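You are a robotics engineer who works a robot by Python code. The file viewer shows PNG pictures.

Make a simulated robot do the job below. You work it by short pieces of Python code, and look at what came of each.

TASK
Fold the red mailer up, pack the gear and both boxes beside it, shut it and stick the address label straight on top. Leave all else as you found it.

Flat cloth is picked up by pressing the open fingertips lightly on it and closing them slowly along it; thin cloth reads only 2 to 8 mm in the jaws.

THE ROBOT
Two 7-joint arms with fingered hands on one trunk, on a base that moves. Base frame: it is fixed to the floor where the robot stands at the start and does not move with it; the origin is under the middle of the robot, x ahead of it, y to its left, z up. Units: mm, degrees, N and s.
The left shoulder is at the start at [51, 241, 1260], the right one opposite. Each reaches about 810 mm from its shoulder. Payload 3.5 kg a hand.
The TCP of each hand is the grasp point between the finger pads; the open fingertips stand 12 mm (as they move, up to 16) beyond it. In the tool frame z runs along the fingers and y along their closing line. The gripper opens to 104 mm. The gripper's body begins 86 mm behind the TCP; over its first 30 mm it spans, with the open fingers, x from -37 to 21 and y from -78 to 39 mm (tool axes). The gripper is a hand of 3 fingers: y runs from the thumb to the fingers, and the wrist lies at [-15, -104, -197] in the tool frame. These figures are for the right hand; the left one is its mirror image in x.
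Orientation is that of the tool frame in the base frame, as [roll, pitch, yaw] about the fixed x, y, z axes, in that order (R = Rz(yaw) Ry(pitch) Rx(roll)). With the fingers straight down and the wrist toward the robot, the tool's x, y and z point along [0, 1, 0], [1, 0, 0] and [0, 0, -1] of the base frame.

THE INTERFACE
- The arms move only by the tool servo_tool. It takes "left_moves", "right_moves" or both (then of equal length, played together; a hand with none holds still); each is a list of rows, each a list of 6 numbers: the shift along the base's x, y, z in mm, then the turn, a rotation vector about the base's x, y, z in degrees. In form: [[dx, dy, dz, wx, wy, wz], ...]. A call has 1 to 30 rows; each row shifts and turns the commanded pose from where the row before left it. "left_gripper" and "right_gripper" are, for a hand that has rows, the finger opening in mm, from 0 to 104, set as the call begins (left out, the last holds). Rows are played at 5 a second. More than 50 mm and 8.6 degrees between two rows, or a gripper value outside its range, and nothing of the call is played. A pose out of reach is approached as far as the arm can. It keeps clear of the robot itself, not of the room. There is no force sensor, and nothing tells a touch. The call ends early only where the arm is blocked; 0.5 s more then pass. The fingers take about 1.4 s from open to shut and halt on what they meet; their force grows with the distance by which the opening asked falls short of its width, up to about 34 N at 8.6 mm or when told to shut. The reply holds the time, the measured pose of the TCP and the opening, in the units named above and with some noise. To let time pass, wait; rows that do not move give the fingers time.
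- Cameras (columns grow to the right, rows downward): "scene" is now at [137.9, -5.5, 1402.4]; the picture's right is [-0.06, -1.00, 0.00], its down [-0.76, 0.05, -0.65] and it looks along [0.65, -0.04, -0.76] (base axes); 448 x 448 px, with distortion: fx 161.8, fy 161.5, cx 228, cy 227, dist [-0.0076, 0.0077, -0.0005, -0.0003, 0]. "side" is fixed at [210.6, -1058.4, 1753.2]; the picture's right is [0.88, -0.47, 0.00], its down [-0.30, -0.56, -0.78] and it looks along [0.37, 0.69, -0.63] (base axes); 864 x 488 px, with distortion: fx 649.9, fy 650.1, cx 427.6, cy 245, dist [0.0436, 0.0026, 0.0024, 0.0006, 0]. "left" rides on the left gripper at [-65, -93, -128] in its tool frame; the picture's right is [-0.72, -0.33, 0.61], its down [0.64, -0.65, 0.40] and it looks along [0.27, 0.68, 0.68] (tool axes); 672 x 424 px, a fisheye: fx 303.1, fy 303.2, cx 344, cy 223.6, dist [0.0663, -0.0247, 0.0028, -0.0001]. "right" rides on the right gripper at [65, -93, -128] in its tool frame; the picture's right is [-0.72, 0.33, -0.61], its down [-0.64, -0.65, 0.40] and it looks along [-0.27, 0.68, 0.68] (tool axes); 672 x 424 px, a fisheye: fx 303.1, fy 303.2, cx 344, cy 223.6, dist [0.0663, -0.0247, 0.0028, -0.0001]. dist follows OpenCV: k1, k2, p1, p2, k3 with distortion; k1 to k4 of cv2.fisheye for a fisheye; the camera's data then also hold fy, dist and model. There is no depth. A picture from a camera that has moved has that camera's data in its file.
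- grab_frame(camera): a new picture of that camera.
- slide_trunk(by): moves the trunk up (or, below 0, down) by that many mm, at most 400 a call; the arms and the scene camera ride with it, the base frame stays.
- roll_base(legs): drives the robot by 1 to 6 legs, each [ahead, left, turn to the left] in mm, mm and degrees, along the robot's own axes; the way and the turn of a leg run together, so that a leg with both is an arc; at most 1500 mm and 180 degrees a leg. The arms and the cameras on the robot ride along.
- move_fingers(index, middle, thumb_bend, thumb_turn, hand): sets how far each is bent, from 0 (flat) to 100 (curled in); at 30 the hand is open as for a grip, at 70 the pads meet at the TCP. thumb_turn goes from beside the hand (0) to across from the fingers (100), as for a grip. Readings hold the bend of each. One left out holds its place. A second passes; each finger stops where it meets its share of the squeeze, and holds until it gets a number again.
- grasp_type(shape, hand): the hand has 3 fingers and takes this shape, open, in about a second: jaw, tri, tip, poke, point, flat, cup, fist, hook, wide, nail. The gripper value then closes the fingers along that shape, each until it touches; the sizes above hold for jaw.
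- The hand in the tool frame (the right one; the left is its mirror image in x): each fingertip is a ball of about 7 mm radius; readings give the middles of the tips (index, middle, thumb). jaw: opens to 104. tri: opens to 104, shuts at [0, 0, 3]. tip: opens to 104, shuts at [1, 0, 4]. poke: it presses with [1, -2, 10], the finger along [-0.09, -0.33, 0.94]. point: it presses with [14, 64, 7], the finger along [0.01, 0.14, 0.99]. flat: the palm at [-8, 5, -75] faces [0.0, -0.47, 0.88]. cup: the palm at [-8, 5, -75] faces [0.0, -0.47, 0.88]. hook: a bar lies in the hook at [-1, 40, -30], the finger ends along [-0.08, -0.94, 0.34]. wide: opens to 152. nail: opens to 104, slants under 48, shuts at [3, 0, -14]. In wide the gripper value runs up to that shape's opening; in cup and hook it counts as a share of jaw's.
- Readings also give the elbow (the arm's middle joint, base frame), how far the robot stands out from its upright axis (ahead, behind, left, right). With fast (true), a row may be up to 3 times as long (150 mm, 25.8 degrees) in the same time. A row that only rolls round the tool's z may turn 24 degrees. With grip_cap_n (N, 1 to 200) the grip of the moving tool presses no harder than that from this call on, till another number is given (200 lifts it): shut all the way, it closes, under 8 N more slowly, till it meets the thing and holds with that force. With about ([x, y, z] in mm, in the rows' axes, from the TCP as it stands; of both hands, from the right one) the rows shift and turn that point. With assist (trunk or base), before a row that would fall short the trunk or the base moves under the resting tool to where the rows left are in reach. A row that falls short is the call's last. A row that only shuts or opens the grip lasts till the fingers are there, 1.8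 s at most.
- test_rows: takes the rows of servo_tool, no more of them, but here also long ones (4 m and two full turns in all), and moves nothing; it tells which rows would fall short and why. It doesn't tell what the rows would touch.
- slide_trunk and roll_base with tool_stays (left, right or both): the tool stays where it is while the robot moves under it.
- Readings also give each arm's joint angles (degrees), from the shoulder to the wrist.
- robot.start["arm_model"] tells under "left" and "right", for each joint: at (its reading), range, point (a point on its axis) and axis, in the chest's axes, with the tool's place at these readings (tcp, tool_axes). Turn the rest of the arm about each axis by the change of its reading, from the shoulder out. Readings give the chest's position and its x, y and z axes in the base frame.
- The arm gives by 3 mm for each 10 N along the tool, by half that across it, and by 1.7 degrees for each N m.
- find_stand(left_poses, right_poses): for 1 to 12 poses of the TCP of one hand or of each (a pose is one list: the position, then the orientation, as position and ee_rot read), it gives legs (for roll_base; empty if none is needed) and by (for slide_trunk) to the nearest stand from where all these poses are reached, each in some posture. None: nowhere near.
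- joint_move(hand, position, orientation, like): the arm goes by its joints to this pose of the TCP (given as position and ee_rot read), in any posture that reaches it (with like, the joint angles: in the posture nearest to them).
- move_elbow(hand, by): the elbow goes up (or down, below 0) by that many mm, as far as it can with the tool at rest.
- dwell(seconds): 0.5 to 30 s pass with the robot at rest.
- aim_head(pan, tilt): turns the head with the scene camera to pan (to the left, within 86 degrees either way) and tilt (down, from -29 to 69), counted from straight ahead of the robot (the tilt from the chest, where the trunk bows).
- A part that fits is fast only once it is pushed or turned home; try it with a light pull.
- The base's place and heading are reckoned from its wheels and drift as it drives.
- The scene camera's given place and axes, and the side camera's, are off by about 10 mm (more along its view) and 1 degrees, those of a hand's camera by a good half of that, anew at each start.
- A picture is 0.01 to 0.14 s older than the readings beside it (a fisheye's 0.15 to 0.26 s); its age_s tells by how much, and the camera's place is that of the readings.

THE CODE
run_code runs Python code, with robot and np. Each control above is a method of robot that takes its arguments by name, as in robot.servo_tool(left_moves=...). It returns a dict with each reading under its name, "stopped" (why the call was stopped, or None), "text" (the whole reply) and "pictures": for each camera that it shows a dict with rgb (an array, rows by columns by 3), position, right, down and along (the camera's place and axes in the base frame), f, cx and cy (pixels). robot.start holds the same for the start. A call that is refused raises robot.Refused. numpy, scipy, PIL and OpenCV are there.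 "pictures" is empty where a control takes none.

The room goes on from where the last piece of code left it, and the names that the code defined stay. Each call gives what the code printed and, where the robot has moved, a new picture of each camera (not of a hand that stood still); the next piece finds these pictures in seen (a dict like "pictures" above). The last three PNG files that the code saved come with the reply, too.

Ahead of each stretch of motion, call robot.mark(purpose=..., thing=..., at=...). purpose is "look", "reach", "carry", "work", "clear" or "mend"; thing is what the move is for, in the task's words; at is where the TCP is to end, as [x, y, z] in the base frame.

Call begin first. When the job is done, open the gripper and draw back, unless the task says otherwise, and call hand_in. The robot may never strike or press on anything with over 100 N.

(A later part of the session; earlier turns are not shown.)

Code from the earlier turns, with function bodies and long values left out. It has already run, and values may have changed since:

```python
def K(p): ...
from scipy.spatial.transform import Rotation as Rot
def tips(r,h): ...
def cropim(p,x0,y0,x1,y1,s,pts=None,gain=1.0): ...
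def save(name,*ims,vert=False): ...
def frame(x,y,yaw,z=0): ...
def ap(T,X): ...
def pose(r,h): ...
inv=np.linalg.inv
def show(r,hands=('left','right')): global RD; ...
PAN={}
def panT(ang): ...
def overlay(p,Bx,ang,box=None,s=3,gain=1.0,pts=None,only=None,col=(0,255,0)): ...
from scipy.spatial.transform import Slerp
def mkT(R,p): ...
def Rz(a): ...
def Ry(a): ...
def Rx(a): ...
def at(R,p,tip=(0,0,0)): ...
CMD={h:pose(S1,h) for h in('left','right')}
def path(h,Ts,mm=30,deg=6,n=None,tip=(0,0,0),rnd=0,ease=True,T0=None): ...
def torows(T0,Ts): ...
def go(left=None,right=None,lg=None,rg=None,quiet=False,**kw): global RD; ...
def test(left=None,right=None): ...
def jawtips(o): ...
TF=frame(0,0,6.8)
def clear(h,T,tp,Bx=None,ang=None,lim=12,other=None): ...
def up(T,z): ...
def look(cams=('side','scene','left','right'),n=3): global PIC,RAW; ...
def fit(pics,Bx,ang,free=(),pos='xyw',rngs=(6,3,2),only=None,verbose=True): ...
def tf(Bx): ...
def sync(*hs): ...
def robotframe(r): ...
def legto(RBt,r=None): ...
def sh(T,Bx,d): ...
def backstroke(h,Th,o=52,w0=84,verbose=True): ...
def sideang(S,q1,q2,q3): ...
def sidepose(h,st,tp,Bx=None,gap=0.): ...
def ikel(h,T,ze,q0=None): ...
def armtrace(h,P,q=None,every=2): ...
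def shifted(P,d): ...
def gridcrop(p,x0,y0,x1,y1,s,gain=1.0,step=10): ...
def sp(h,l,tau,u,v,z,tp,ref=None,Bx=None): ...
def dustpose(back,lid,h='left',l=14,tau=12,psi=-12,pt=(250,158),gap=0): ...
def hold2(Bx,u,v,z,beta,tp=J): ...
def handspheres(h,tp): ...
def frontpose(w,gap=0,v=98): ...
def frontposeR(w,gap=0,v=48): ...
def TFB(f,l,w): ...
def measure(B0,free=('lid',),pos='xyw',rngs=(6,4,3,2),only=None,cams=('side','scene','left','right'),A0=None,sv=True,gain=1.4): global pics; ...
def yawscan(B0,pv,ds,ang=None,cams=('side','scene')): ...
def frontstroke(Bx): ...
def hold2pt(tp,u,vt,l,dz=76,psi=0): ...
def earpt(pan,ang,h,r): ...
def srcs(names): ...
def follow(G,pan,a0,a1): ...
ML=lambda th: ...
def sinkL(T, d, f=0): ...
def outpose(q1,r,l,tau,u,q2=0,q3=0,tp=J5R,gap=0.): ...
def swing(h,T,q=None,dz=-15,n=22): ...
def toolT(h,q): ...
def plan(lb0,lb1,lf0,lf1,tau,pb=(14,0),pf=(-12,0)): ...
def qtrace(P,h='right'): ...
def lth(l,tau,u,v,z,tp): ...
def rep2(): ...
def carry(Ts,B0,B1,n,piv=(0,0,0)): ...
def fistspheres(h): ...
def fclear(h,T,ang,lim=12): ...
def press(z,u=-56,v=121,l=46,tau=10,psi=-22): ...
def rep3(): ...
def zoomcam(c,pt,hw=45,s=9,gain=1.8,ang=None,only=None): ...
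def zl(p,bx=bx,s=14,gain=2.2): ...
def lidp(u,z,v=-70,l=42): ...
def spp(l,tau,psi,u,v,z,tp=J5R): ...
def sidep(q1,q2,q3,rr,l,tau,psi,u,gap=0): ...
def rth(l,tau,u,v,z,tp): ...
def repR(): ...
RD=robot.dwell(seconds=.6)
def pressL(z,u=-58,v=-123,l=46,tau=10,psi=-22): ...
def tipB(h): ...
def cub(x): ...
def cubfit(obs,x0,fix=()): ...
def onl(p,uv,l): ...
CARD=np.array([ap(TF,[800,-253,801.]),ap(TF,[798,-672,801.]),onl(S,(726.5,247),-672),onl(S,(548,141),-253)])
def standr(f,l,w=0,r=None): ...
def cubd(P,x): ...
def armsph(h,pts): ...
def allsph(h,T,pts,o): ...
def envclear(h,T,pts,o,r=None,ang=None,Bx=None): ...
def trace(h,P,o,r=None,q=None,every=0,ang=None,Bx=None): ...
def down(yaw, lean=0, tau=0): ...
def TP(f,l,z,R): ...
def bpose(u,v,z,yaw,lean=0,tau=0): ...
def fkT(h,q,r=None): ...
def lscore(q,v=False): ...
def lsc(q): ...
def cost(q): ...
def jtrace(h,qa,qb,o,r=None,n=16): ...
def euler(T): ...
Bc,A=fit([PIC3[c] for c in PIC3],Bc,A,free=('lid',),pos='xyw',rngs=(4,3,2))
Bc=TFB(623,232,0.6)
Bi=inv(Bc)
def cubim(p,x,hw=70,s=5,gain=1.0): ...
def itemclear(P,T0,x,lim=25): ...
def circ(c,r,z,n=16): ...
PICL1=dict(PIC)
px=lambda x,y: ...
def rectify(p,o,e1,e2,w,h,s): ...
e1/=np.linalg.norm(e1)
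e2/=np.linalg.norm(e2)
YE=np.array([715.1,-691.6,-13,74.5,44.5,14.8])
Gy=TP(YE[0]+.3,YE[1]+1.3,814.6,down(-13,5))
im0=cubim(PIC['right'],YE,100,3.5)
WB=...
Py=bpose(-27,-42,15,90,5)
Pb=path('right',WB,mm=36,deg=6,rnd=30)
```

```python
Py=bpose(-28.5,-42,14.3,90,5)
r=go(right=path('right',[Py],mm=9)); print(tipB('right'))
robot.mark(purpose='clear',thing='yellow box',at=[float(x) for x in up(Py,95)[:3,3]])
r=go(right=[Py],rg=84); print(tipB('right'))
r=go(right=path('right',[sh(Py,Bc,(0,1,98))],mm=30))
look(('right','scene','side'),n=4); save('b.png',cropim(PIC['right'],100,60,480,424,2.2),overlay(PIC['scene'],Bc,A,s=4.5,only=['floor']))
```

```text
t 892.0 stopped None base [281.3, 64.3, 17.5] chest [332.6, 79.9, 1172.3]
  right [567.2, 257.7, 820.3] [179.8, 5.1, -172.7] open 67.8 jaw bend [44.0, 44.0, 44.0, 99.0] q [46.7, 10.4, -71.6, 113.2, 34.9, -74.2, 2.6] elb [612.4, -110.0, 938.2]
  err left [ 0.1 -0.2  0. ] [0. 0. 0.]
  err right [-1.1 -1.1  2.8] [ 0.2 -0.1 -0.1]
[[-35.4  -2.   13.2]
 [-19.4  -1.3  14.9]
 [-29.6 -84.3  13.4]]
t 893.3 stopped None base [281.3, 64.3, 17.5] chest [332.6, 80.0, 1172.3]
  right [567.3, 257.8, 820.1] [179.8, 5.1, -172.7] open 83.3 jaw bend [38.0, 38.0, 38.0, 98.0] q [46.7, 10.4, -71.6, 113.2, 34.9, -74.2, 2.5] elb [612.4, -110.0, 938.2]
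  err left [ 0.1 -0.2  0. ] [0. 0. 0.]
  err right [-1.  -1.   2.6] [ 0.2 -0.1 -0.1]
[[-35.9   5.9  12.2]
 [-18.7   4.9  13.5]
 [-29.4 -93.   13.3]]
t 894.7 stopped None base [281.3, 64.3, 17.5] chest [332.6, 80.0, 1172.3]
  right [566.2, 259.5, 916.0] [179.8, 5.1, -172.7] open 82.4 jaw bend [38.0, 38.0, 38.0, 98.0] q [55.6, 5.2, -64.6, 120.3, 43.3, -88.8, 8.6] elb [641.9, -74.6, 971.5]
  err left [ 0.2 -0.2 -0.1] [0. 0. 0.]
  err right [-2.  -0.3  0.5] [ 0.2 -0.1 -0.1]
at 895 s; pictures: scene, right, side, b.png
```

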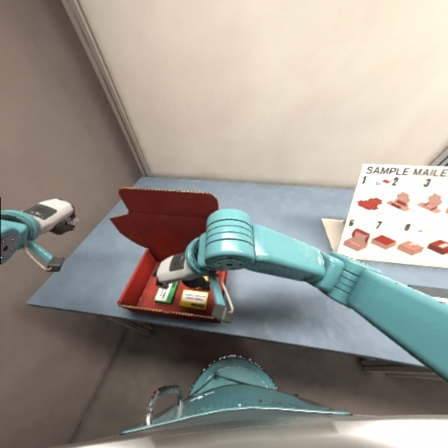

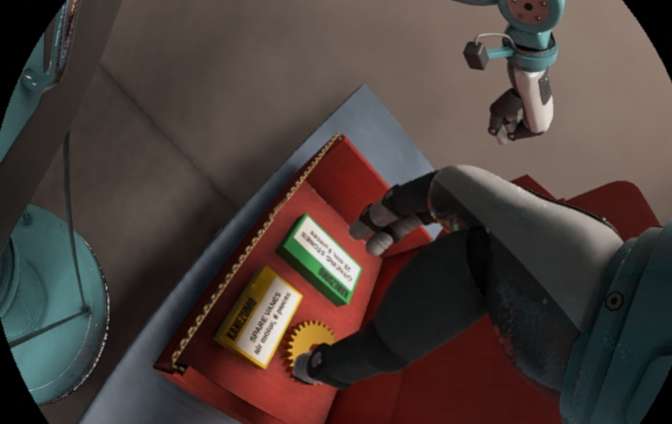

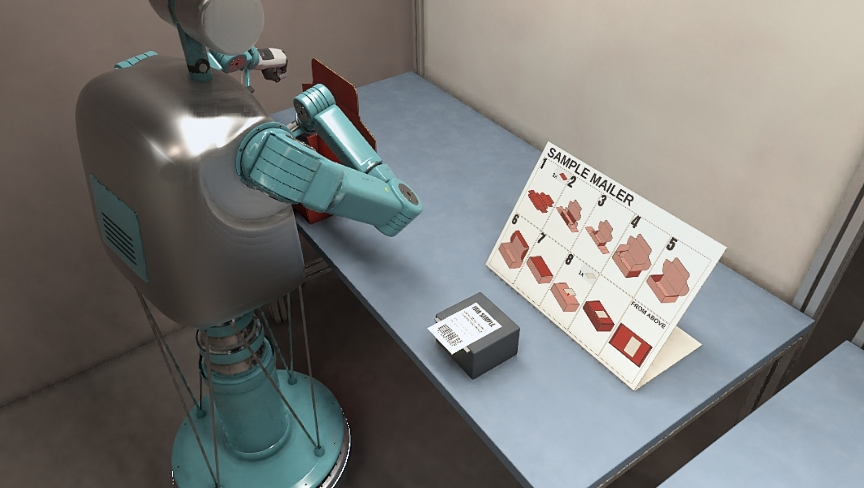

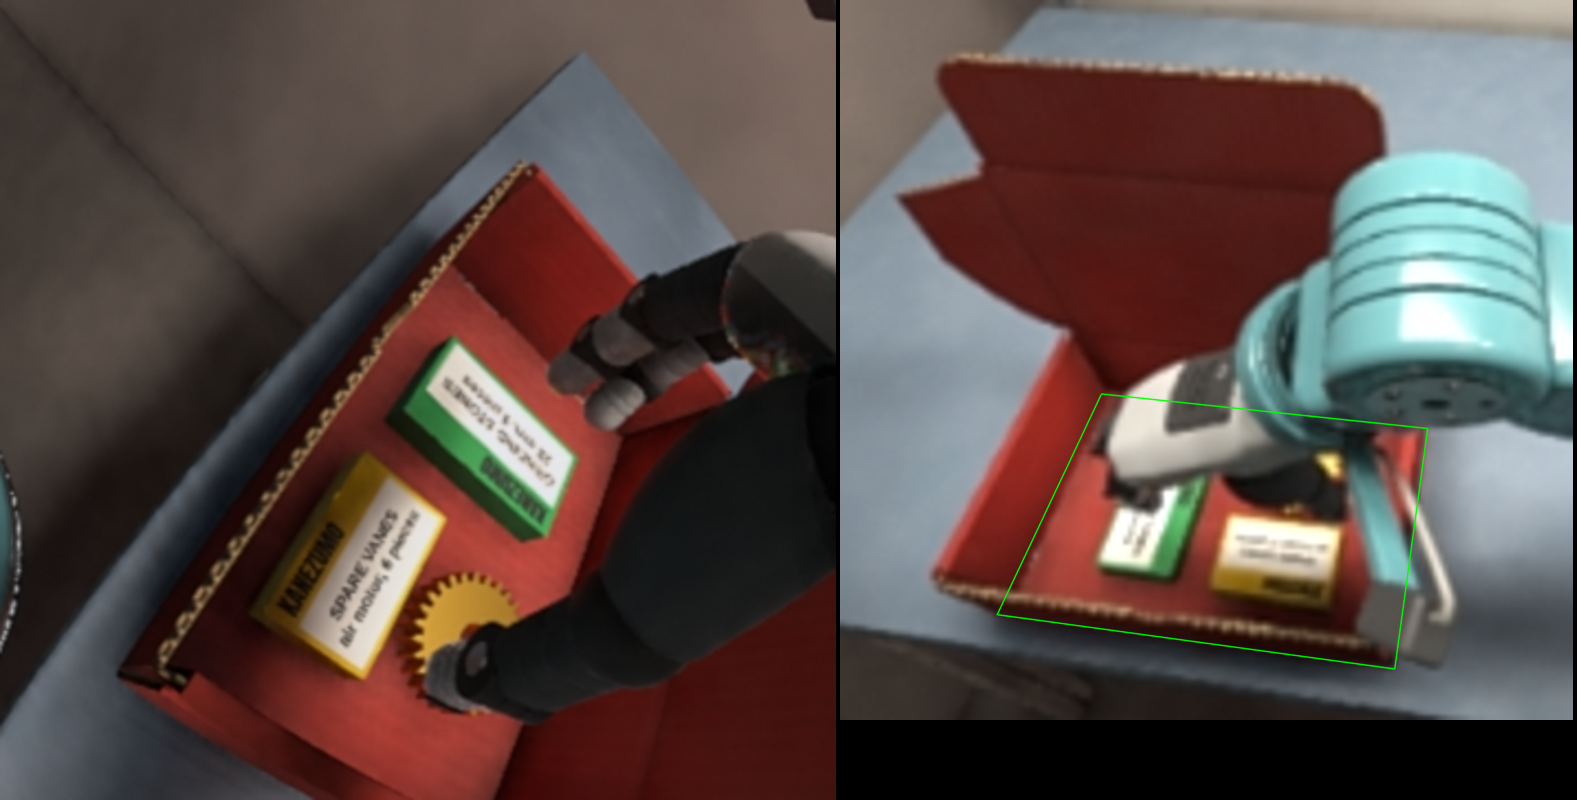

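```python
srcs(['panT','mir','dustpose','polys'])
print(PAN['dustR'],PAN['tuck'],PAN['lid'])
def sideR(h,gam,beta,rho):
    # hand pointing inward (gam: tipped down, beta: turned toward the robot, rho: wrist raised), fingers on the far side
    R0=np.array([[0,1,0],[0,0,1],[1,0,0.]])  # columns x,y,z = up, forward, left
    R=Rz(beta)@Ry(rho)@Rx(-gam)@R0
    if h=='left': R=np.diag([1,-1,1.])@R@np.diag([-1,1,1.])
    return R
def jt(h,o):
    t=jawtips(o); return t if h=='right' else t*[-1,1,1]
def flappose(h,phi,Lam,a,b,R,o=90,gap=0,back=None,Bx=None):
    back=min(90,86+(Lam-87)*0.25) if back is None else back
    n='dustR' if h=='right' else 'dustL'; s=-1 if h=='right' else 1
    ang=dict(A,back=back,lid=Lam-back); ang[n]=phi; M=panT(ang)[n]; tp=jt(h,o)
    T=at(R,ap(M,[152+a,s*(114+b),-9-gap]),tp[:2].mean(0)); z=ap(inv(M)@T,tp[:2])[:,2].max()
    T[:3,3]+=M[:3,2]*(-9-gap-z)
    return (Bc if Bx is None else Bx)@T,ang
for h in('right','left'):
    R=sideR(h,20,0,20); print(h,R.round(2),np.linalg.det(R))
    for phi,Lam,a,b in((0,87.2,100,56),(45,103,100,49),(97,108,100,42),(95,138,105,42)):
        T,ang=flappose(h,phi,Lam,a,b,R); print(phi,Lam,ap(Bi@T,jt(h,90)).round().tolist(),'wr',ap(inv(TF)@T,[-15 if h=='right' else 15,-104,-197]).round(),clear(h,T,jawtips(90),Bc,ang,lim=20))
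```

```text
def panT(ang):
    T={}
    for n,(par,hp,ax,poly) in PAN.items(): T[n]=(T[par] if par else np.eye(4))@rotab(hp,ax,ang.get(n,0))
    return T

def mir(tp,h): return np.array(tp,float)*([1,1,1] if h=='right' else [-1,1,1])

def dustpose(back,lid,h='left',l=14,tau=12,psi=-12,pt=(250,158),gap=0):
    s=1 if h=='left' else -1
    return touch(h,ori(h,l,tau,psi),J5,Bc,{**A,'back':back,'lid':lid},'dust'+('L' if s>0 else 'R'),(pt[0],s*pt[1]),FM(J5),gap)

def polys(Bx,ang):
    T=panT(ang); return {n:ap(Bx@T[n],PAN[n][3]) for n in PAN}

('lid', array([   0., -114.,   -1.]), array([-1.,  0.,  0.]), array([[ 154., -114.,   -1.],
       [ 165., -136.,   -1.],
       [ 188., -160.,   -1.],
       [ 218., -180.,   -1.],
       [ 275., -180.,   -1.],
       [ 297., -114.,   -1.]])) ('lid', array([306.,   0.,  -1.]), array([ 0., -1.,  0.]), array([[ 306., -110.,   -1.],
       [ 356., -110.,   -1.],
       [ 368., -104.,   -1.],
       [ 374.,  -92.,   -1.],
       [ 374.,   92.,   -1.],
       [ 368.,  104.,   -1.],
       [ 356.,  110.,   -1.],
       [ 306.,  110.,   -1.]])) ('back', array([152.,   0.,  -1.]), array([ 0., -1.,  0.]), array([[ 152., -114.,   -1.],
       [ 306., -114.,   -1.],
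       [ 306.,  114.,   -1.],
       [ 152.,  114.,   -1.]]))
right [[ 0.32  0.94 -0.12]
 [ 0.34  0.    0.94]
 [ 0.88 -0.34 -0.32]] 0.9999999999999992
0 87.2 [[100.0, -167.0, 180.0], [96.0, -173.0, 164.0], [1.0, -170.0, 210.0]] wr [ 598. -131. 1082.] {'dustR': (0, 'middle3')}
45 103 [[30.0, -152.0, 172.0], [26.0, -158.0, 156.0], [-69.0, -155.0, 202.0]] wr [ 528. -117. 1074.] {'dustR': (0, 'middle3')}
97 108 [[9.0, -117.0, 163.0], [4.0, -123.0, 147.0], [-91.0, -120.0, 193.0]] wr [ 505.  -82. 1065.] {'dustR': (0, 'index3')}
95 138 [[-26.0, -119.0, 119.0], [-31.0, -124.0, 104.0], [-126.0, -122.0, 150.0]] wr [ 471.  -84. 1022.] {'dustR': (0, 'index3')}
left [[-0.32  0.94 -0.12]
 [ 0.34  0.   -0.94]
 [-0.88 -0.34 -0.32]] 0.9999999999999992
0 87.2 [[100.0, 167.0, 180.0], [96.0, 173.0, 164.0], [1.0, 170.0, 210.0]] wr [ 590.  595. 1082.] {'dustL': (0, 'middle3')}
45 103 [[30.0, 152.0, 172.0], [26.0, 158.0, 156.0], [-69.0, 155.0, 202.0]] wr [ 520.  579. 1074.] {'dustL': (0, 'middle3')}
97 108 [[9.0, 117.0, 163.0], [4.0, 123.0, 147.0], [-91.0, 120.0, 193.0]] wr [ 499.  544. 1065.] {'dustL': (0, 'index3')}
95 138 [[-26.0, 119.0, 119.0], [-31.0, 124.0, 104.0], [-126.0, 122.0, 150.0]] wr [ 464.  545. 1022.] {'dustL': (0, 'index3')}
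at 895 s; pictures: none, as the robot has not moved
```

```python
def sweepkeys(h,R):
    K=[]
    for phi in(0,10,20,30,45,60,75,88,97): K.append(flappose(h,phi,np.interp(phi,[0,25,97],[87.2,100,108]),100,np.interp(phi,[0,97],[56,42]),R))
    for Lam in(115,122,130,138): K.append(flappose(h,97,Lam,100+(Lam-108)/6,42,R))
    return K
def simstand(st,gam,beta,rho,v=0):
    r=standr(*st); M=TF@frame(*st)@inv(robotframe(RD)); out={}
    for h in('right','left'):
        s=-1 if h=='right' else 1; R=sideR(h,gam,beta,rho); K=sweepkeys(h,R); T0=M@pose(RD,h)
        pre=sh(K[0][0],Bc,(14,s*40,0)); pre2=sh(K[0][0],Bc,(-70,s*45,0))
        P=path(h,[pre2,pre] if h=='right' else [pre],mm=45,deg=8,T0=T0,rnd=30)
        q=trace(h,P,90,r=r,q=RD[h+'_joint angles'],every=v); q=trace(h,[k[0] for k in K],90,r=r,q=q,every=v,ang=dict(A,lid=-60)); out[h]=q
        print('    elbow',ap(inv(TF),fkT(h,q,r)[1][3]).round())
    return out
for st in((75,190,0),(90,150,0)):
    for g in((20,0,20),(15,-20,15)): print(st,g); simstand(st,*g)
```

```text
(75, 190, 0) (20, 0, 20)
right 17 ikerr 0.0 margin [100.  31.  86.  22.  85.  27. 118.] |q6|min 75.0 maxstep 12.0 q [ 50.  25. -10.  78.  77. -75.  46.] {'box': (21, 'index3', 'dustR', 15)}
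right 13 ikerr 0.0 margin [ 87.  46. 135.  28.  91.  41. 106.] |q6|min 67.0 maxstep 6.0 q [ 21.  24. -11. 116.  64. -67.  62.] {'box': (22, 'middle3', 'topR', 12)}
    elbow [ 231. -170.  903.]
left 16 ikerr 0.0 margin [ 83.  36. 123.  15. 110.  12. 142.] |q6|min 82.0 maxstep 6.0 q [  54.   13.   24.   71.   54. -100.   30.] {'box': (30, 'index3', 'dustL', 15)}
left 13 ikerr 0.0 margin [ 90.  20. 122.  30. 108.   9. 129.] |q6|min 100.0 maxstep 6.0 q [  24.   -3.   25.  114.   55. -103.   38.] {'box': (22, 'middle3', 'topL', 12)}
    elbow [250. 427. 884.]
(75, 190, 0) (15, -20, 15)
right 19 ikerr 0.0 margin [ 85.  31.  85.  18. 105.  28. 101.] |q6|min 62.0 maxstep 10.0 q [ 34.  17.  -3. 101.  51. -62.  66.] {'box': (22, 'index3', 'dustR', 17)}
right 13 ikerr 0.0 margin [ 71.  31. 136.  15. 120.  50.  94.] |q6|min 56.0 maxstep 5.0 q [  5.   9. -11. 128.  32. -56.  74.] {'box': (22, 'middle3', 'inR', 12)}
    elbow [156. -95. 870.]
left 16 ikerr 0.0 margin [ 82.  23. 119.  15. 119.  20. 130.] |q6|min 81.0 maxstep 5.0 q [ 40.   0.  28.  97.  45. -86.  42.] {'box': (30, 'middle3', 'dustL', 15)}
left 13 ikerr 0.0 margin [ 75.   6. 121.  15. 121.  25. 125.] |q6|min 83.0 maxstep 5.0 q [  9. -17.  23. 128.  43. -83.  40.] {'box': (22, 'middle3', 'inL', 12)}
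    elbow [174. 354. 877.]
(90, 150, 0) (20, 0, 20)
right 17 ikerr 0.0 margin [ 99.  30.  85.  22.  91.  27. 113.] |q6|min 75.0 maxstep 12.0 q [ 47.  22. -10.  86.  71. -75.  52.] {'box': (21, 'index3', 'dustR', 15)}
right 13 ikerr 0.0 margin [ 86.  41. 132.  24.  97.  41. 102.] |q6|min 67.0 maxstep 6.0 q [ 20.  19. -15. 120.  56. -67.  67.] {'box': (22, 'middle3', 'topR', 12)}
    elbow [ 243. -184.  892.]
left 16 ikerr 0.0 margin [ 82.  41. 121.  15. 106.  11. 144.] |q6|min 82.0 maxstep 5.0 q [  54.   18.   26.   69.   58. -102.   28.] {'box': (30, 'index3', 'dustL', 15)}
left 13 ikerr 0.0 margin [ 89.  24. 117.  31. 104.   6. 129.] |q6|min 103.0 maxstep 6.0 q [  23.    1.   30.  113.   60. -107.   37.] {'box': (22, 'middle3', 'topL', 12)}
    elbow [260. 410. 883.]
(90, 150, 0) (15, -20, 15)
right 19 ikerr 0.0 margin [ 84.  30.  85.  18. 111.  28.  99.] |q6|min 64.0 maxstep 10.0 q [ 31.  11.  -4. 107.  43. -64.  70.] {'box': (22, 'index3', 'dustR', 17)}
right 13 ikerr 0.0 margin [ 69.  25. 130.  14. 128.  48.  94.] |q6|min 56.0 maxstep 5.0 q [  3.   4. -17. 130.  23. -56.  75.] {'box': (22, 'middle3', 'inR', 12)}
    elbow [ 160. -103.  866.]
left 16 ikerr 0.0 margin [ 82.  28. 115.  15. 115.  20. 131.] |q6|min 81.0 maxstep 4.0 q [ 39.   5.  32.  97.  49. -89.  41.] {'box': (30, 'middle3', 'dustL', 15)}
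left 13 ikerr 0.0 margin [ 75.  10. 115.  15. 114.  22. 126.] |q6|min 87.0 maxstep 5.0 q [  9. -13.  30. 129.  50. -87.  38.] {'box': (22, 'middle3', 'inL', 12)}
    elbow [190. 335. 872.]
at 895 s; pictures: none, as the robot has not moved
```

```python
S=PIC['side']
save('a.png',rectify(PICL1['right'],CARD[0]-e2*170,e1,e2,270,180,6))
save('b.png',cropim(S,420,285,530,385,9),cropim(PICL1['scene'],380,275,448,350,12))
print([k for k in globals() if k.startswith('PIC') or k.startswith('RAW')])
```

```text
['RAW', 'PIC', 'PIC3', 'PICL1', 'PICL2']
at 895 s; pictures: a.png, b.png
```

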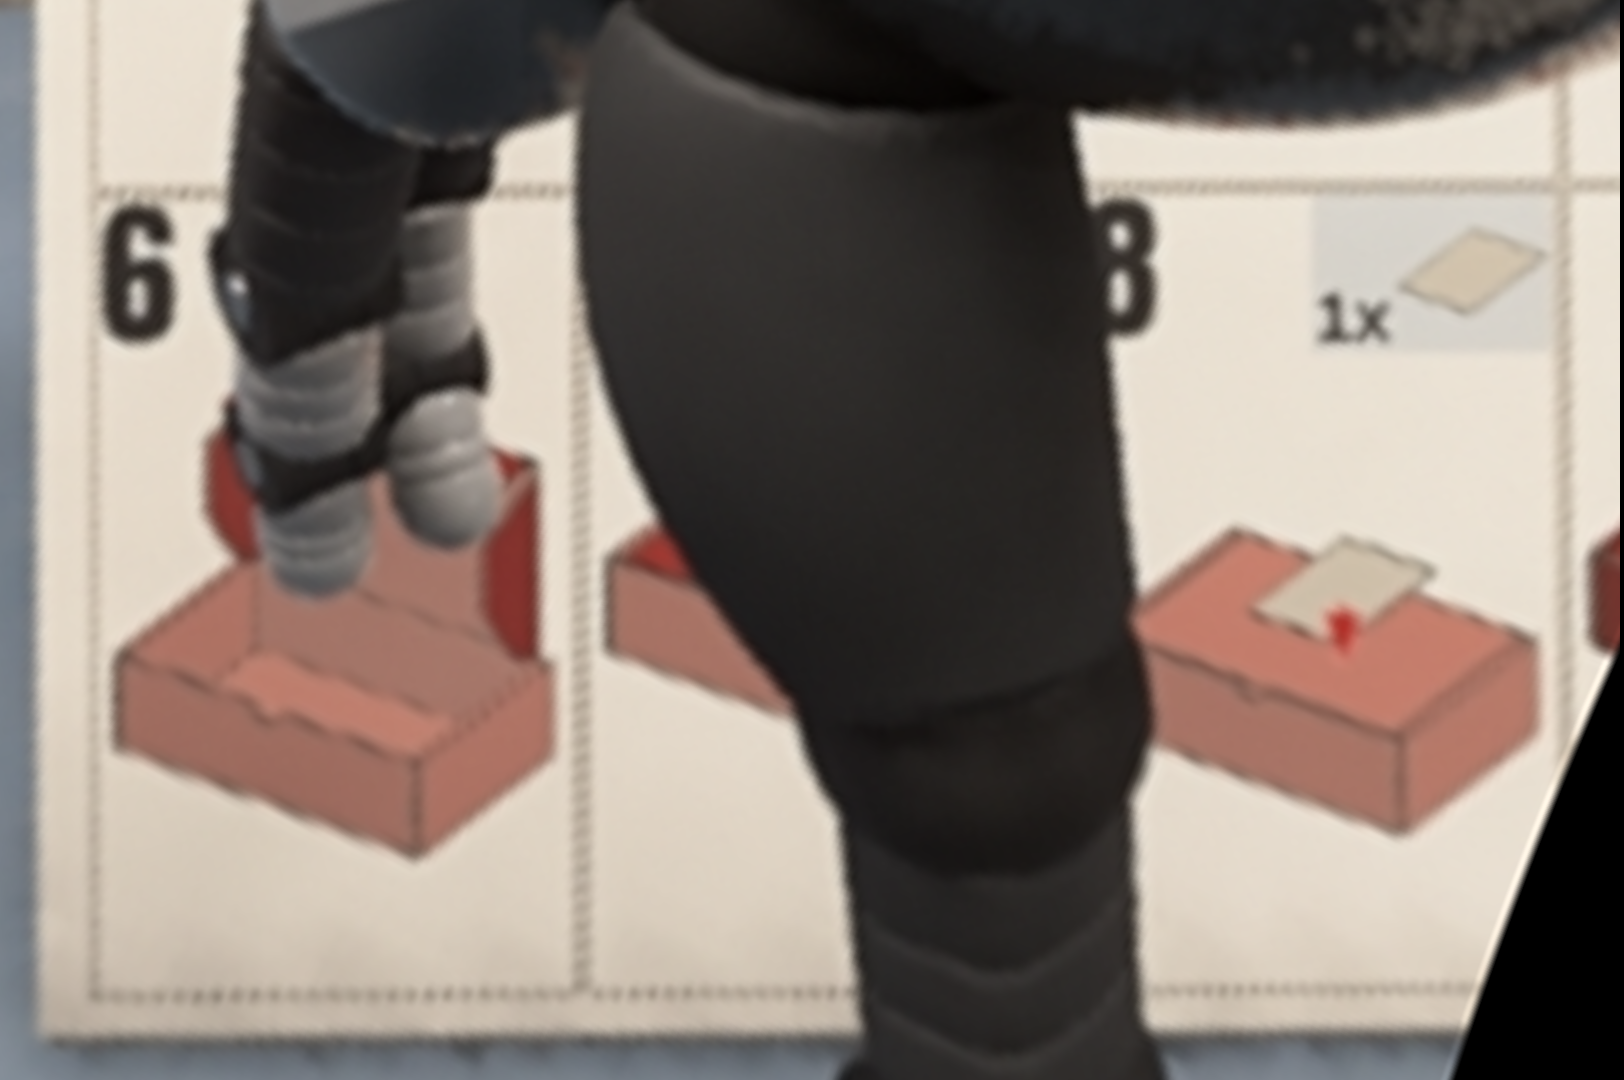

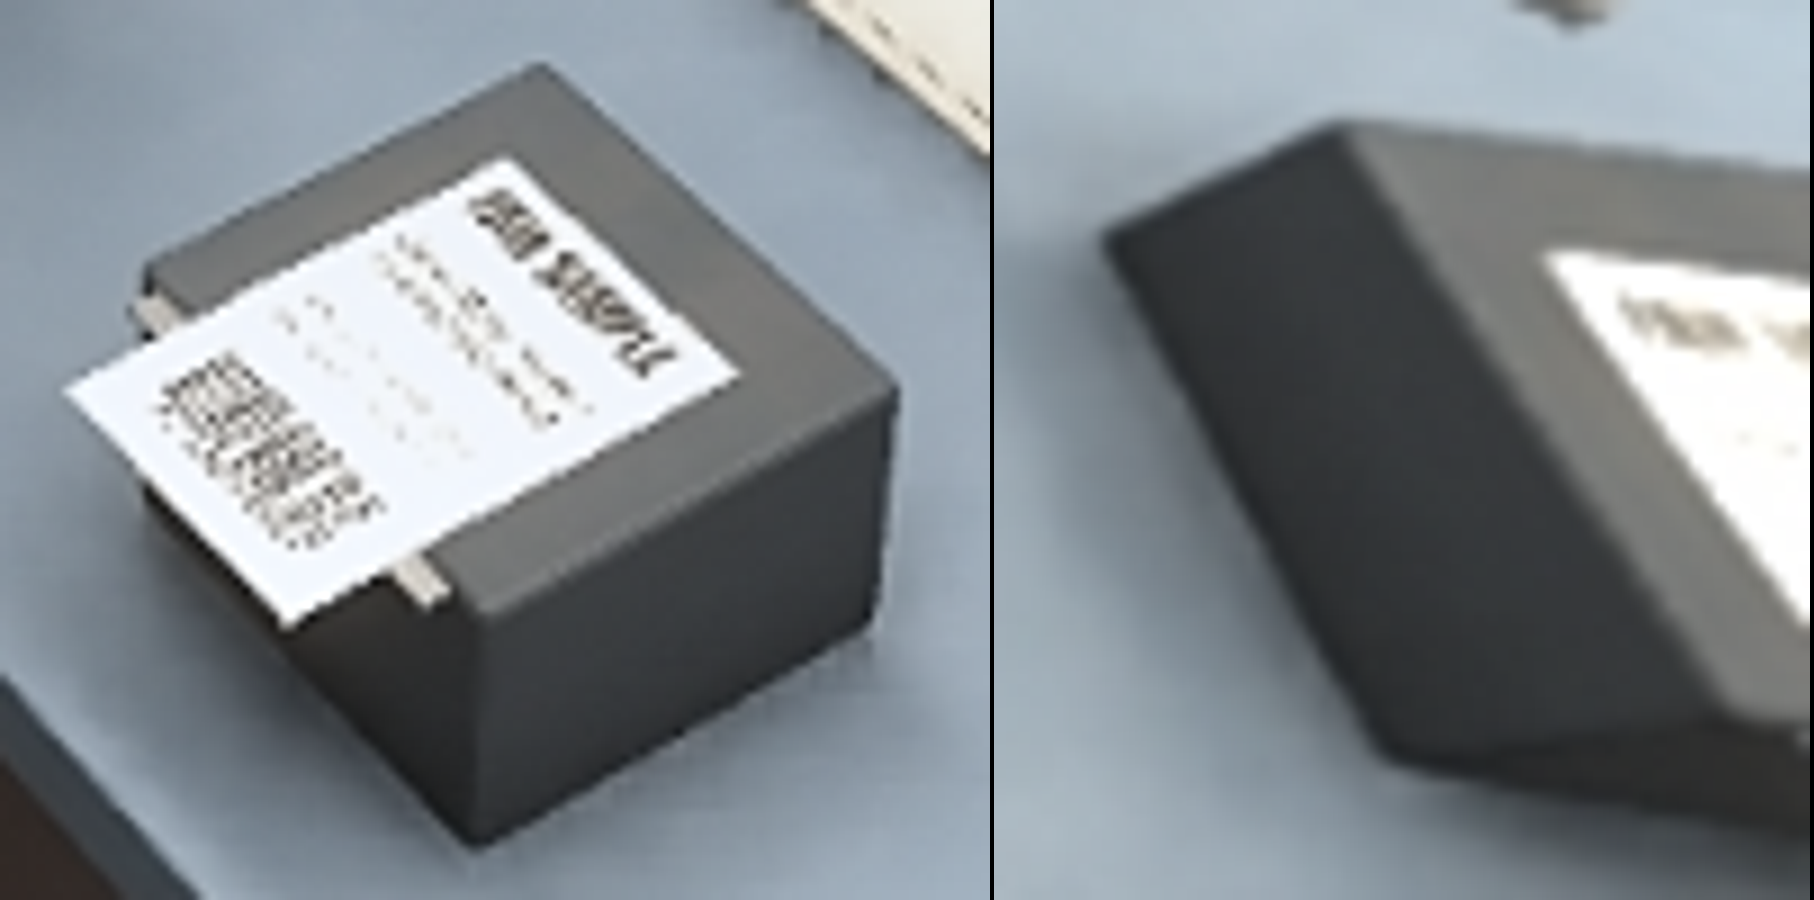

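```python
STC=(75,205,0)
for g in((20,-12,20),(25,-10,25)): print(g); simstand(STC,*g)
RB0=robotframe(RD); ok=True
for t in np.linspace(0,1,8):
    a=np.array([tf(RB0)[0][0],tf(RB0)[0][1],tf(RB0)[1][2]]); s=a+(np.array(STC)-a)*t; rr=standr(*s)
    for h in('right','left'):
        T,p=fkT(h,RD[h+'_joint angles'],rr); c=envclear(h,T,p,84 if h=='right' else 10); m=min(v[0] for v in c.values()); print(round(t,1),h,min(c.items(),key=lambda kv:kv[1][0]),end=' | '); ok&=m>22
    print()
print(ok,legto(TF@frame(*STC)))
```

```text
(20, -12, 20)
right 18 ikerr 0.0 margin [ 93.  31.  85.  20.  96.  27. 106.] |q6|min 71.0 maxstep 11.0 q [ 43.  24.  -6.  91.  65. -71.  60.] {'box': (22, 'index3', 'dustR', 16)}
right 13 ikerr 0.0 margin [ 80.  43. 137.  19. 105.  43.  94.] |q6|min 65.0 maxstep 5.0 q [ 14.  20.  -9. 125.  48. -65.  74.] {'box': (22, 'middle3', 'topR', 12)}
    elbow [ 201. -137.  888.]
left 16 ikerr 0.0 margin [ 82.  27. 121.  15. 119.  14. 131.] |q6|min 82.0 maxstep 5.0 q [ 47.   4.  26.  89.  45. -95.  41.] {'box': (31, 'index3', 'dustL', 15)}
left 13 ikerr 0.0 margin [ 83.  12. 123.  20. 120.  14. 123.] |q6|min 95.0 maxstep 5.0 q [ 17. -11.  22. 124.  43. -96.  43.] {'box': (22, 'middle3', 'topL', 12)}
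    elbow [216. 396. 878.]
(25, -10, 25)
right 18 ikerr 0.0 margin [100.  30.  85.  21.  95.  27. 105.] |q6|min 79.0 maxstep 12.0 q [ 50.  25.  -8.  85.  66. -79.  60.] {'box': (21, 'index3', 'dustR', 16)}
right 13 ikerr 0.0 margin [ 87.  45. 135.  22. 102.  35.  93.] |q6|min 74.0 maxstep 6.0 q [ 21.  23. -11. 122.  52. -74.  77.] {'box': (23, 'middle3', 'inR', 12)}
    elbow [ 235. -148.  902.]
left 16 ikerr 0.0 margin [ 83.  29. 123.  15. 122.   9. 131.] |q6|min 82.0 maxstep 6.0 q [  53.    6.   24.   82.   42. -102.   41.] {'box': (31, 'index3', 'dustL', 15)}
left 13 ikerr 0.0 margin [ 89.  14. 124.  22. 122.   6. 120.] |q6|min 102.0 maxstep 6.0 q [  23.   -9.   21.  122.   41. -105.   47.] {'box': (23, 'middle3', 'inL', 12)}
    elbow [248. 409. 885.]
0.0 right ('box', (38, 'thumb3', 'topR')) | 0.0 left ('box', (76, 'palm', 'dustL')) | 
0.1 right ('box', (35, 'index3', 'front')) | 0.1 left ('box', (93, 'palm', 'dustL')) | 
0.3 right ('box', (29, 'index3', 'front')) | 0.3 left ('box', (111, 'palm', 'dustL')) | 
0.4 right ('box', (32, 'middle3', 'front')) | 0.4 left ('box', (130, 'index1', 'dustL')) | 
0.6 right ('box', (45, 'middle3', 'front')) | 0.6 left ('box', (150, 'index1', 'dustL')) | 
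0.7 right ('box', (65, 'middle3', 'front')) | 0.7 left ('wall', (152, 'upper')) | 
0.9 right ('box', (88, 'middle3', 'front')) | 0.9 left ('wall', (130, 'upper')) | 
1.0 right ('box', (113, 'middle3', 'front')) | 1.0 left ('wall', (108, 'upper')) | 
True [-195.08747759840068, 193.67781950765607, -10.663742660843088]
at 895 s; pictures: none, as the robot has not moved
```

```python
STC=(75,195,0)
robot.mark(purpose='reach',thing='dust flaps of the red mailer',at=[float(x) for x in flappose('right',0,87.2,100,56,sideR('right',20,-12,20))[0][:3,3]])
r=robot.roll_base(legs=[legto(TF@frame(*STC))]); show(r); sync('left','right'); print(tf(robotframe(RD)))
r=robot.grasp_type(shape='jaw',hand='left'); show(r,('left',))
look(n=4)
for cs in(('side',),('scene',),('right',),('scene','right','left')):
    Bn,an=fit([PIC[c] for c in cs],Bc,A,free=(),pos='xyw',rngs=(8,5,3,2)); print(cs,tf(Bn))
save('a.png',overlay(PIC['side'],Bn,A,s=3.2),overlay(PIC['scene'],Bn,A,s=4.5,gain=1.3))
```

```text
t 896.9 stopped None base [49.5, 201.0, 7.3] chest [101.0, 207.8, 1172.1]
  left [482.2, 701.8, 974.3] [163.0, -37.3, 94.0] open 0.3 fist bend [100.0, 100.0, 86.0, 85.0] q [12.5, 42.4, 9.5, 130.8, 14.9, -78.6, -7.5] elb [104.4, 659.5, 952.2]
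  right [363.1, 342.7, 916.3] [179.8, 5.2, 177.4] open 82.4 jaw bend [38.0, 38.0, 38.0, 98.0] q [55.6, 5.3, -64.6, 120.3, 43.3, -88.7, 8.6] elb [379.3, -3.4, 970.1]
sync left [-140.1   68.5   -0.1] 9.94
sync right [-205.1   82.9    0.8] 9.99
(array([ 73. , 193.7,   0. ]), array([0.  , 0.  , 0.62]))
t 897.8 stopped None base [49.0, 201.3, 7.3] chest [100.8, 207.9, 1172.1]
  left [482.1, 701.9, 974.2] [163.0, -37.3, 94.0] open 94.7 jaw bend [32.0, 36.0, 33.0, 97.0] q [12.5, 42.4, 9.5, 130.8, 15.0, -78.6, -7.5] elb [100.2, 658.0, 951.7]
fit {'x': np.float64(4.2), 'y': np.float64(1.7), 'w': np.float64(-0.1)} sd [0.3 0.5 0.2] n [397] med 0.46 {'back': 86, 'lid': np.float64(1.2), 'ebL': 90, 'ebR': 90, 'front': 86.5, 'efL': 90, 'efR': 90, 'outL': 90, 'topL': 86, 'inL': 94, 'outR': 90, 'topR': 86, 'inR': 94}
('side',) (array([627.2, 233.8, 803.2]), array([0.  , 0.  , 0.48]))
fit {'x': np.float64(0.9), 'y': np.float64(0.8), 'w': np.float64(0.1)} sd [1.2 0.7 0.4] n [263] med 0.76 {'back': 86, 'lid': np.float64(1.2), 'ebL': 90, 'ebR': 90, 'front': 86.5, 'efL': 90, 'efR': 90, 'outL': 90, 'topL': 86, 'inL': 94, 'outR': 90, 'topR': 86, 'inR': 94}
('scene',) (array([623.9, 232.8, 803.2]), array([0. , 0. , 0.7]))
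fit {'x': np.float64(-1.0), 'y': np.float64(2.9), 'w': np.float64(0.6)} sd [0.8 0.7 0.9] n [66] med 0.36 {'back': 86, 'lid': np.float64(1.2), 'ebL': 90, 'ebR': 90, 'front': 86.5, 'efL': 90, 'efR': 90, 'outL': 90, 'topL': 86, 'inL': 94, 'outR': 90, 'topR': 86, 'inR': 94}
('right',) (array([622. , 234.9, 803.2]), array([0.  , 0.  , 1.17]))
fit {'x': np.float64(-1.1), 'y': np.float64(3.0), 'w': np.float64(-0.2)} sd [0.5 0.4 0.4] n [261, 60, 0] med 0.82 {'back': 86, 'lid': np.float64(1.2), 'ebL': 90, 'ebR': 90, 'front': 86.5, 'efL': 90, 'efR': 90, 'outL': 90, 'topL': 86, 'inL': 94, 'outR': 90, 'topR': 86, 'inR': 94}
('scene', 'right', 'left') (array([621.9, 235. , 803.2]), array([0.  , 0.  , 0.43]))
at 898 s; pictures: scene, right, left, side, a.png
```

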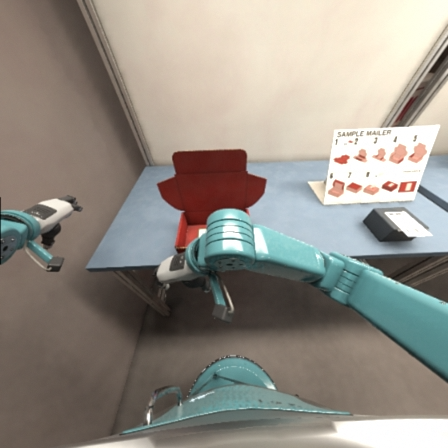

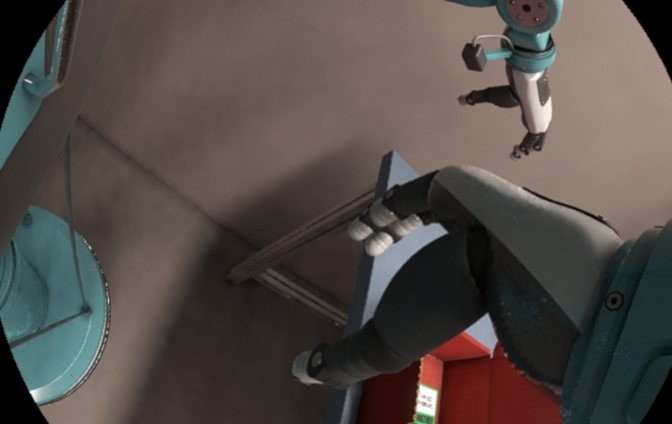

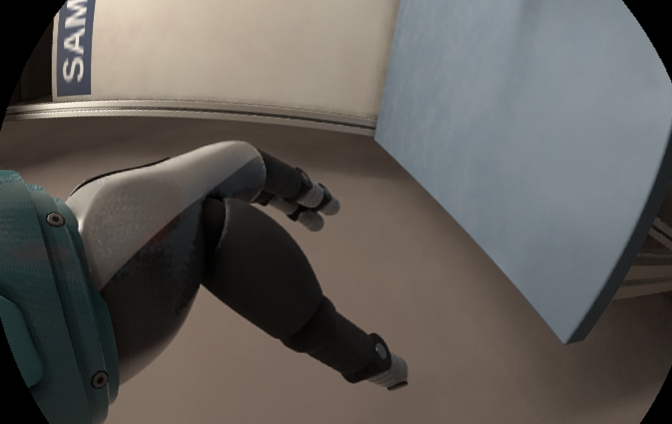

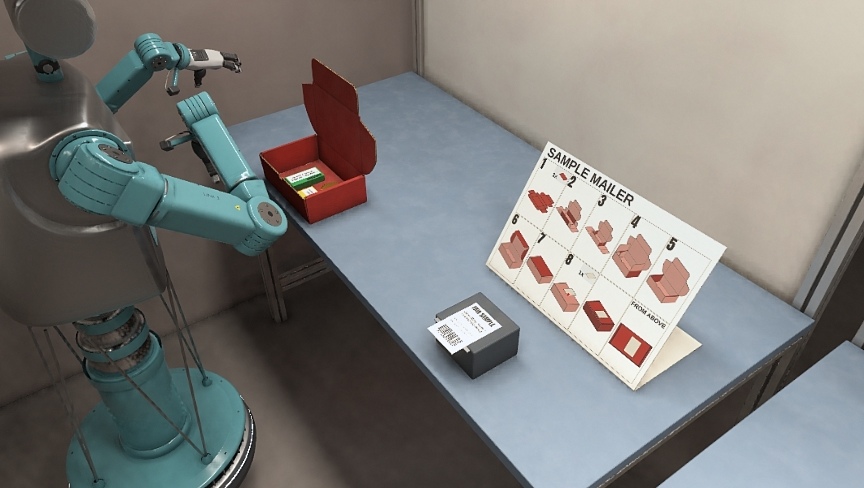

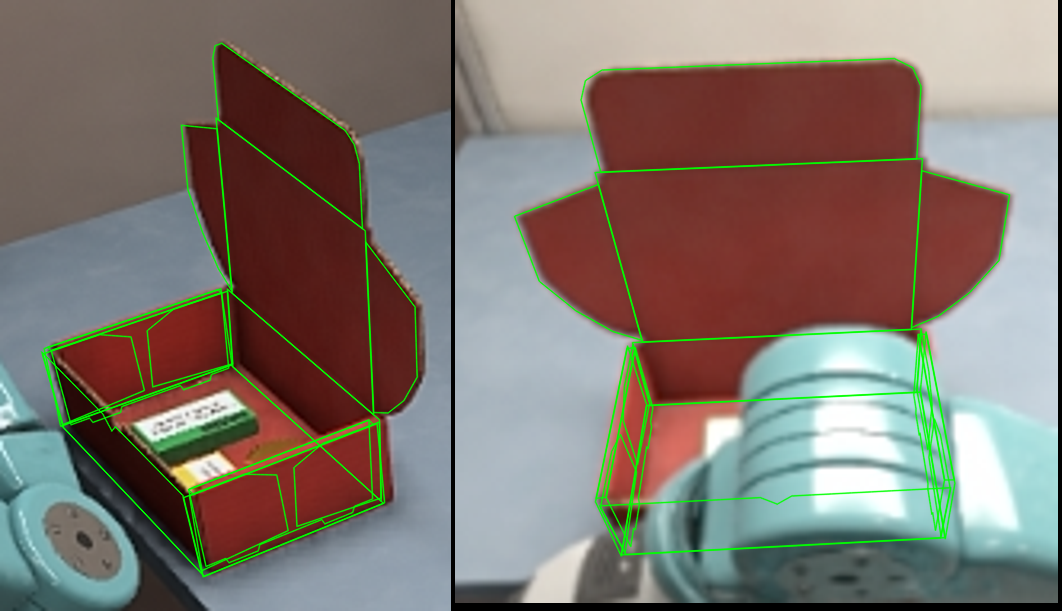

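```python
Bc=TFB(623.5,233.5,0.6); Bi=inv(Bc)
RF={h:sideR(h,20,-12,20) for h in('right','left')}
K0={h:flappose(h,0,87.2,100,56,RF[h])[0] for h in RF}
preR=sh(K0['right'],Bc,(16,-38,0)); preL=sh(K0['left'],Bc,(16,38,0))
sl=Slerp([0,1],Rot.from_matrix([CMD['right'][:3,:3],preR[:3,:3]]))
WR=[mkT(sl(.45).as_matrix(),ap(TF,(500,90,965))),mkT(sl(.85).as_matrix(),ap(TF,(615,5,985))),preR]
PRa=path('right',WR,mm=42,deg=7.5,rnd=50); n=len(PRa)
PLa=path('left',[preL],n=n); print(n,np.abs(np.array(torows(CMD['left'],PLa))).max(0).round(1))
qR=trace('right',PRa,90,every=4); qL=trace('left',PLa,90,every=4); test(PLa,PRa)
```

```text
18 [ 8.8 11.   1.3  6.6  0.6  1.4]
0 elb [371. -65. 966.] wr [ 391.  172. 1114.] q [ 54.   9. -61. 122.  45. -88.  10.] 0.0 (109, 'middle3', 'front') (445, 'upper')
4 elb [ 322. -170.  955.] wr [ 443.   26. 1113.] q [ 43.  28. -37. 127.  61. -81.  16.] 0.0 (74, 'middle3', 'front') (455, 'fore')
8 elb [ 277. -221.  958.] wr [ 479.  -93. 1103.] q [ 34.  37. -16. 120.  76. -74.  22.] 0.0 (79, 'middle3', 'outR') (403, 'wrist')
12 elb [ 273. -221.  957.] wr [ 512. -155. 1086.] q [ 33.  37.  -8. 107.  79. -71.  36.] 0.0 (68, 'middle2', 'dustR') (322, 'middle1')
16 elb [ 317. -185.  961.] wr [ 567. -146. 1082.] q [ 42.  29. -10.  93.  68. -67.  60.] 0.0 (25, 'index3', 'dustR') (259, 'middle1')
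17 elb [ 327. -176.  963.] wr [ 577. -138. 1082.] q [ 44.  27. -11.  91.  66. -66.  63.] 0.0 (30, 'middle3', 'dustR') (256, 'middle1')
right 18 ikerr 0.0 margin [ 98.  32.  86.  17.  85.  27. 109.] |q6|min 66.0 maxstep 7.0 q [ 44.  27. -11.  91.  66. -66.  63.] {'box': (25, 'index3', 'dustR', 16)}
0 elb [196. 639. 951.] wr [ 408.  564. 1117.] q [ 16.  41.   8. 130.  17. -82.  -6.] 0.0 (202, 'index1', 'dustL') (872, 'cam')
4 elb [267. 606. 952.] wr [ 457.  574. 1155.] q [ 33.  33.   7. 119.  28. -95.   5.] 0.0 (163, 'index2', 'dustL') (847, 'cam')
8 elb [314. 567. 957.] wr [ 502.  595. 1163.] q [  42.   25.   11.  107.   35. -100.   16.] 0.0 (119, 'index3', 'dustL') (808, 'index3')
12 elb [340. 527. 959.] wr [ 539.  610. 1139.] q [  47.   16.   17.   95.   40. -100.   27.] 0.0 (71, 'index3', 'dustL') (760, 'index3')
16 elb [352. 484. 957.] wr [ 566.  606. 1090.] q [ 49.   7.  25.  86.  45. -96.  38.] 0.0 (33, 'index3', 'dustL') (708, 'index3')
17 elb [353. 478. 956.] wr [ 569.  603. 1082.] q [ 49.   5.  26.  85.  45. -95.  40.] 0.0 (30, 'middle3', 'dustL') (702, 'index3')
left 18 ikerr 0.0 margin [ 82.  28. 121.  14. 119.  14. 132.] |q6|min 82.0 maxstep 5.0 q [ 49.   5.  26.  85.  45. -95.  40.] {'box': (30, 'middle3', 'dustL', 17)}
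left every row is in reach
left fingertips at the last pose, as now bent (base frame): [[687.0, 527.0, 981.0], [680.0, 530.0, 966.0], [579.0, 492.0, 1017.0]]
right every row is in reach
right fingertips at the last pose, as now bent (base frame): [[732.0, 117.0, 983.0], [725.0, 112.0, 969.0], [637.0, 122.0, 1012.0]]
at 898 s; pictures: scene, side
```

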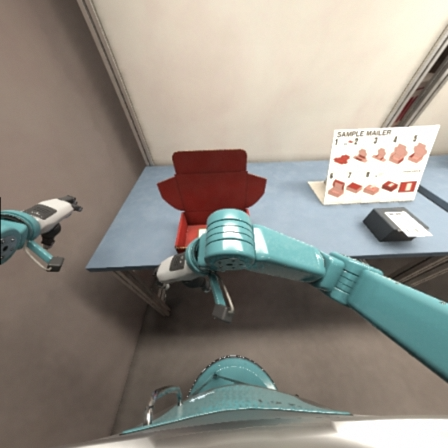

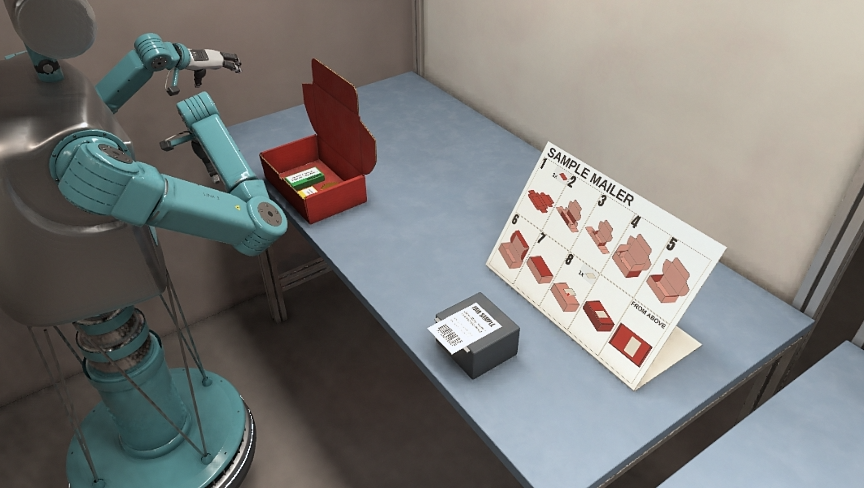

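```python
r=go(left=PLa,right=PRa,lg=90,rg=90)
print(tipB('left'),tipB('right'),ap(inv(TF),np.array([RD['left_elbow'],RD['right_elbow']])).round())
Bn,an=measure(Bc,free=('lid',),pos='xyw')
for c in('left','right'):
    B_,_=fit([PIC[c]],Bn,an,free=(),pos='xyw',rngs=(6,4,3,2)); print(c,tf(B_))
save('b.png',overlay(PIC['left'],Bn,an,box=(150,0,672,424),s=1.8,gain=1.3),overlay(PIC['right'],Bn,an,box=(0,0,522,424),s=1.8,gain=1.3))
```

```text
t 903.0 stopped None base [49.0, 201.3, 7.3] chest [100.8, 207.9, 1172.2]
  left [630.3, 512.4, 997.2] [-132.9, 61.9, 153.1] open 90.9 jaw bend [36.0, 35.0, 34.0, 98.0] q [45.8, 12.3, 17.4, 85.4, 53.9, -88.8, 45.3] elb [278.5, 547.2, 952.0]
  right [682.3, 113.7, 997.2] [-133.3, -61.9, 42.1] open 88.7 jaw bend [36.0, 35.0, 36.0, 98.0] q [43.9, 28.1, -12.1, 91.4, 66.6, -65.5, 64.2] elb [344.4, -143.0, 962.8]
  err left [-2.  -1.1  0.6] [-0.1  0.2  0.2]
  err right [-1.8 -1.5  0.6] [-0.1  0.1 -0.2]
[[115.7 205.5 180.3]
 [108.8 209.6 164.9]
 [ 17.3 186.5 211.6]] [[ 116.  -207.2  180.1]
 [ 108.3 -211.7  165.3]
 [  17.9 -188.5  211.4]] [[ 341.  510.  952.]
 [ 325. -183.  963.]]
fit {'x': np.float64(3.3), 'y': np.float64(1.6), 'w': np.float64(-0.3), 'lid': np.float64(2.0)} sd [0.3 0.2 0.1 0.1] n [310, 448, 137, 121] med 0.76 {'back': 86, 'lid': np.float64(3.2), 'ebL': 90, 'ebR': 90, 'front': 86.5, 'efL': 90, 'efR': 90, 'outL': 90, 'topL': 86, 'inL': 94, 'outR': 90, 'topR': 86, 'inR': 94}
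(array([626.8, 235.1, 803.2]), array([0.  , 0.  , 0.26]))
fit {'x': np.float64(-0.9), 'y': np.float64(0.8), 'w': np.float64(-0.3)} sd [0.3 0.3 0.1] n [140] med 0.4 {'back': 86, 'lid': np.float64(3.2), 'ebL': 90, 'ebR': 90, 'front': 86.5, 'efL': 90, 'efR': 90, 'outL': 90, 'topL': 86, 'inL': 94, 'outR': 90, 'topR': 86, 'inR': 94}
left (array([625.8, 235.9, 803.2]), array([ 0.  ,  0.  , -0.08]))
fit {'x': np.float64(-0.1), 'y': np.float64(0.2), 'w': np.float64(0.3)} sd [0.3 0.3 0.1] n [147] med 0.32 {'back': 86, 'lid': np.float64(3.2), 'ebL': 90, 'ebR': 90, 'front': 86.5, 'efL': 90, 'efR': 90, 'outL': 90, 'topL': 86, 'inL': 94, 'outR': 90, 'topR': 86, 'inR': 94}
right (array([626.7, 235.3, 803.2]), array([0.  , 0.  , 0.61]))
at 903 s; pictures: scene, right, left, side, a.png, b.png
```

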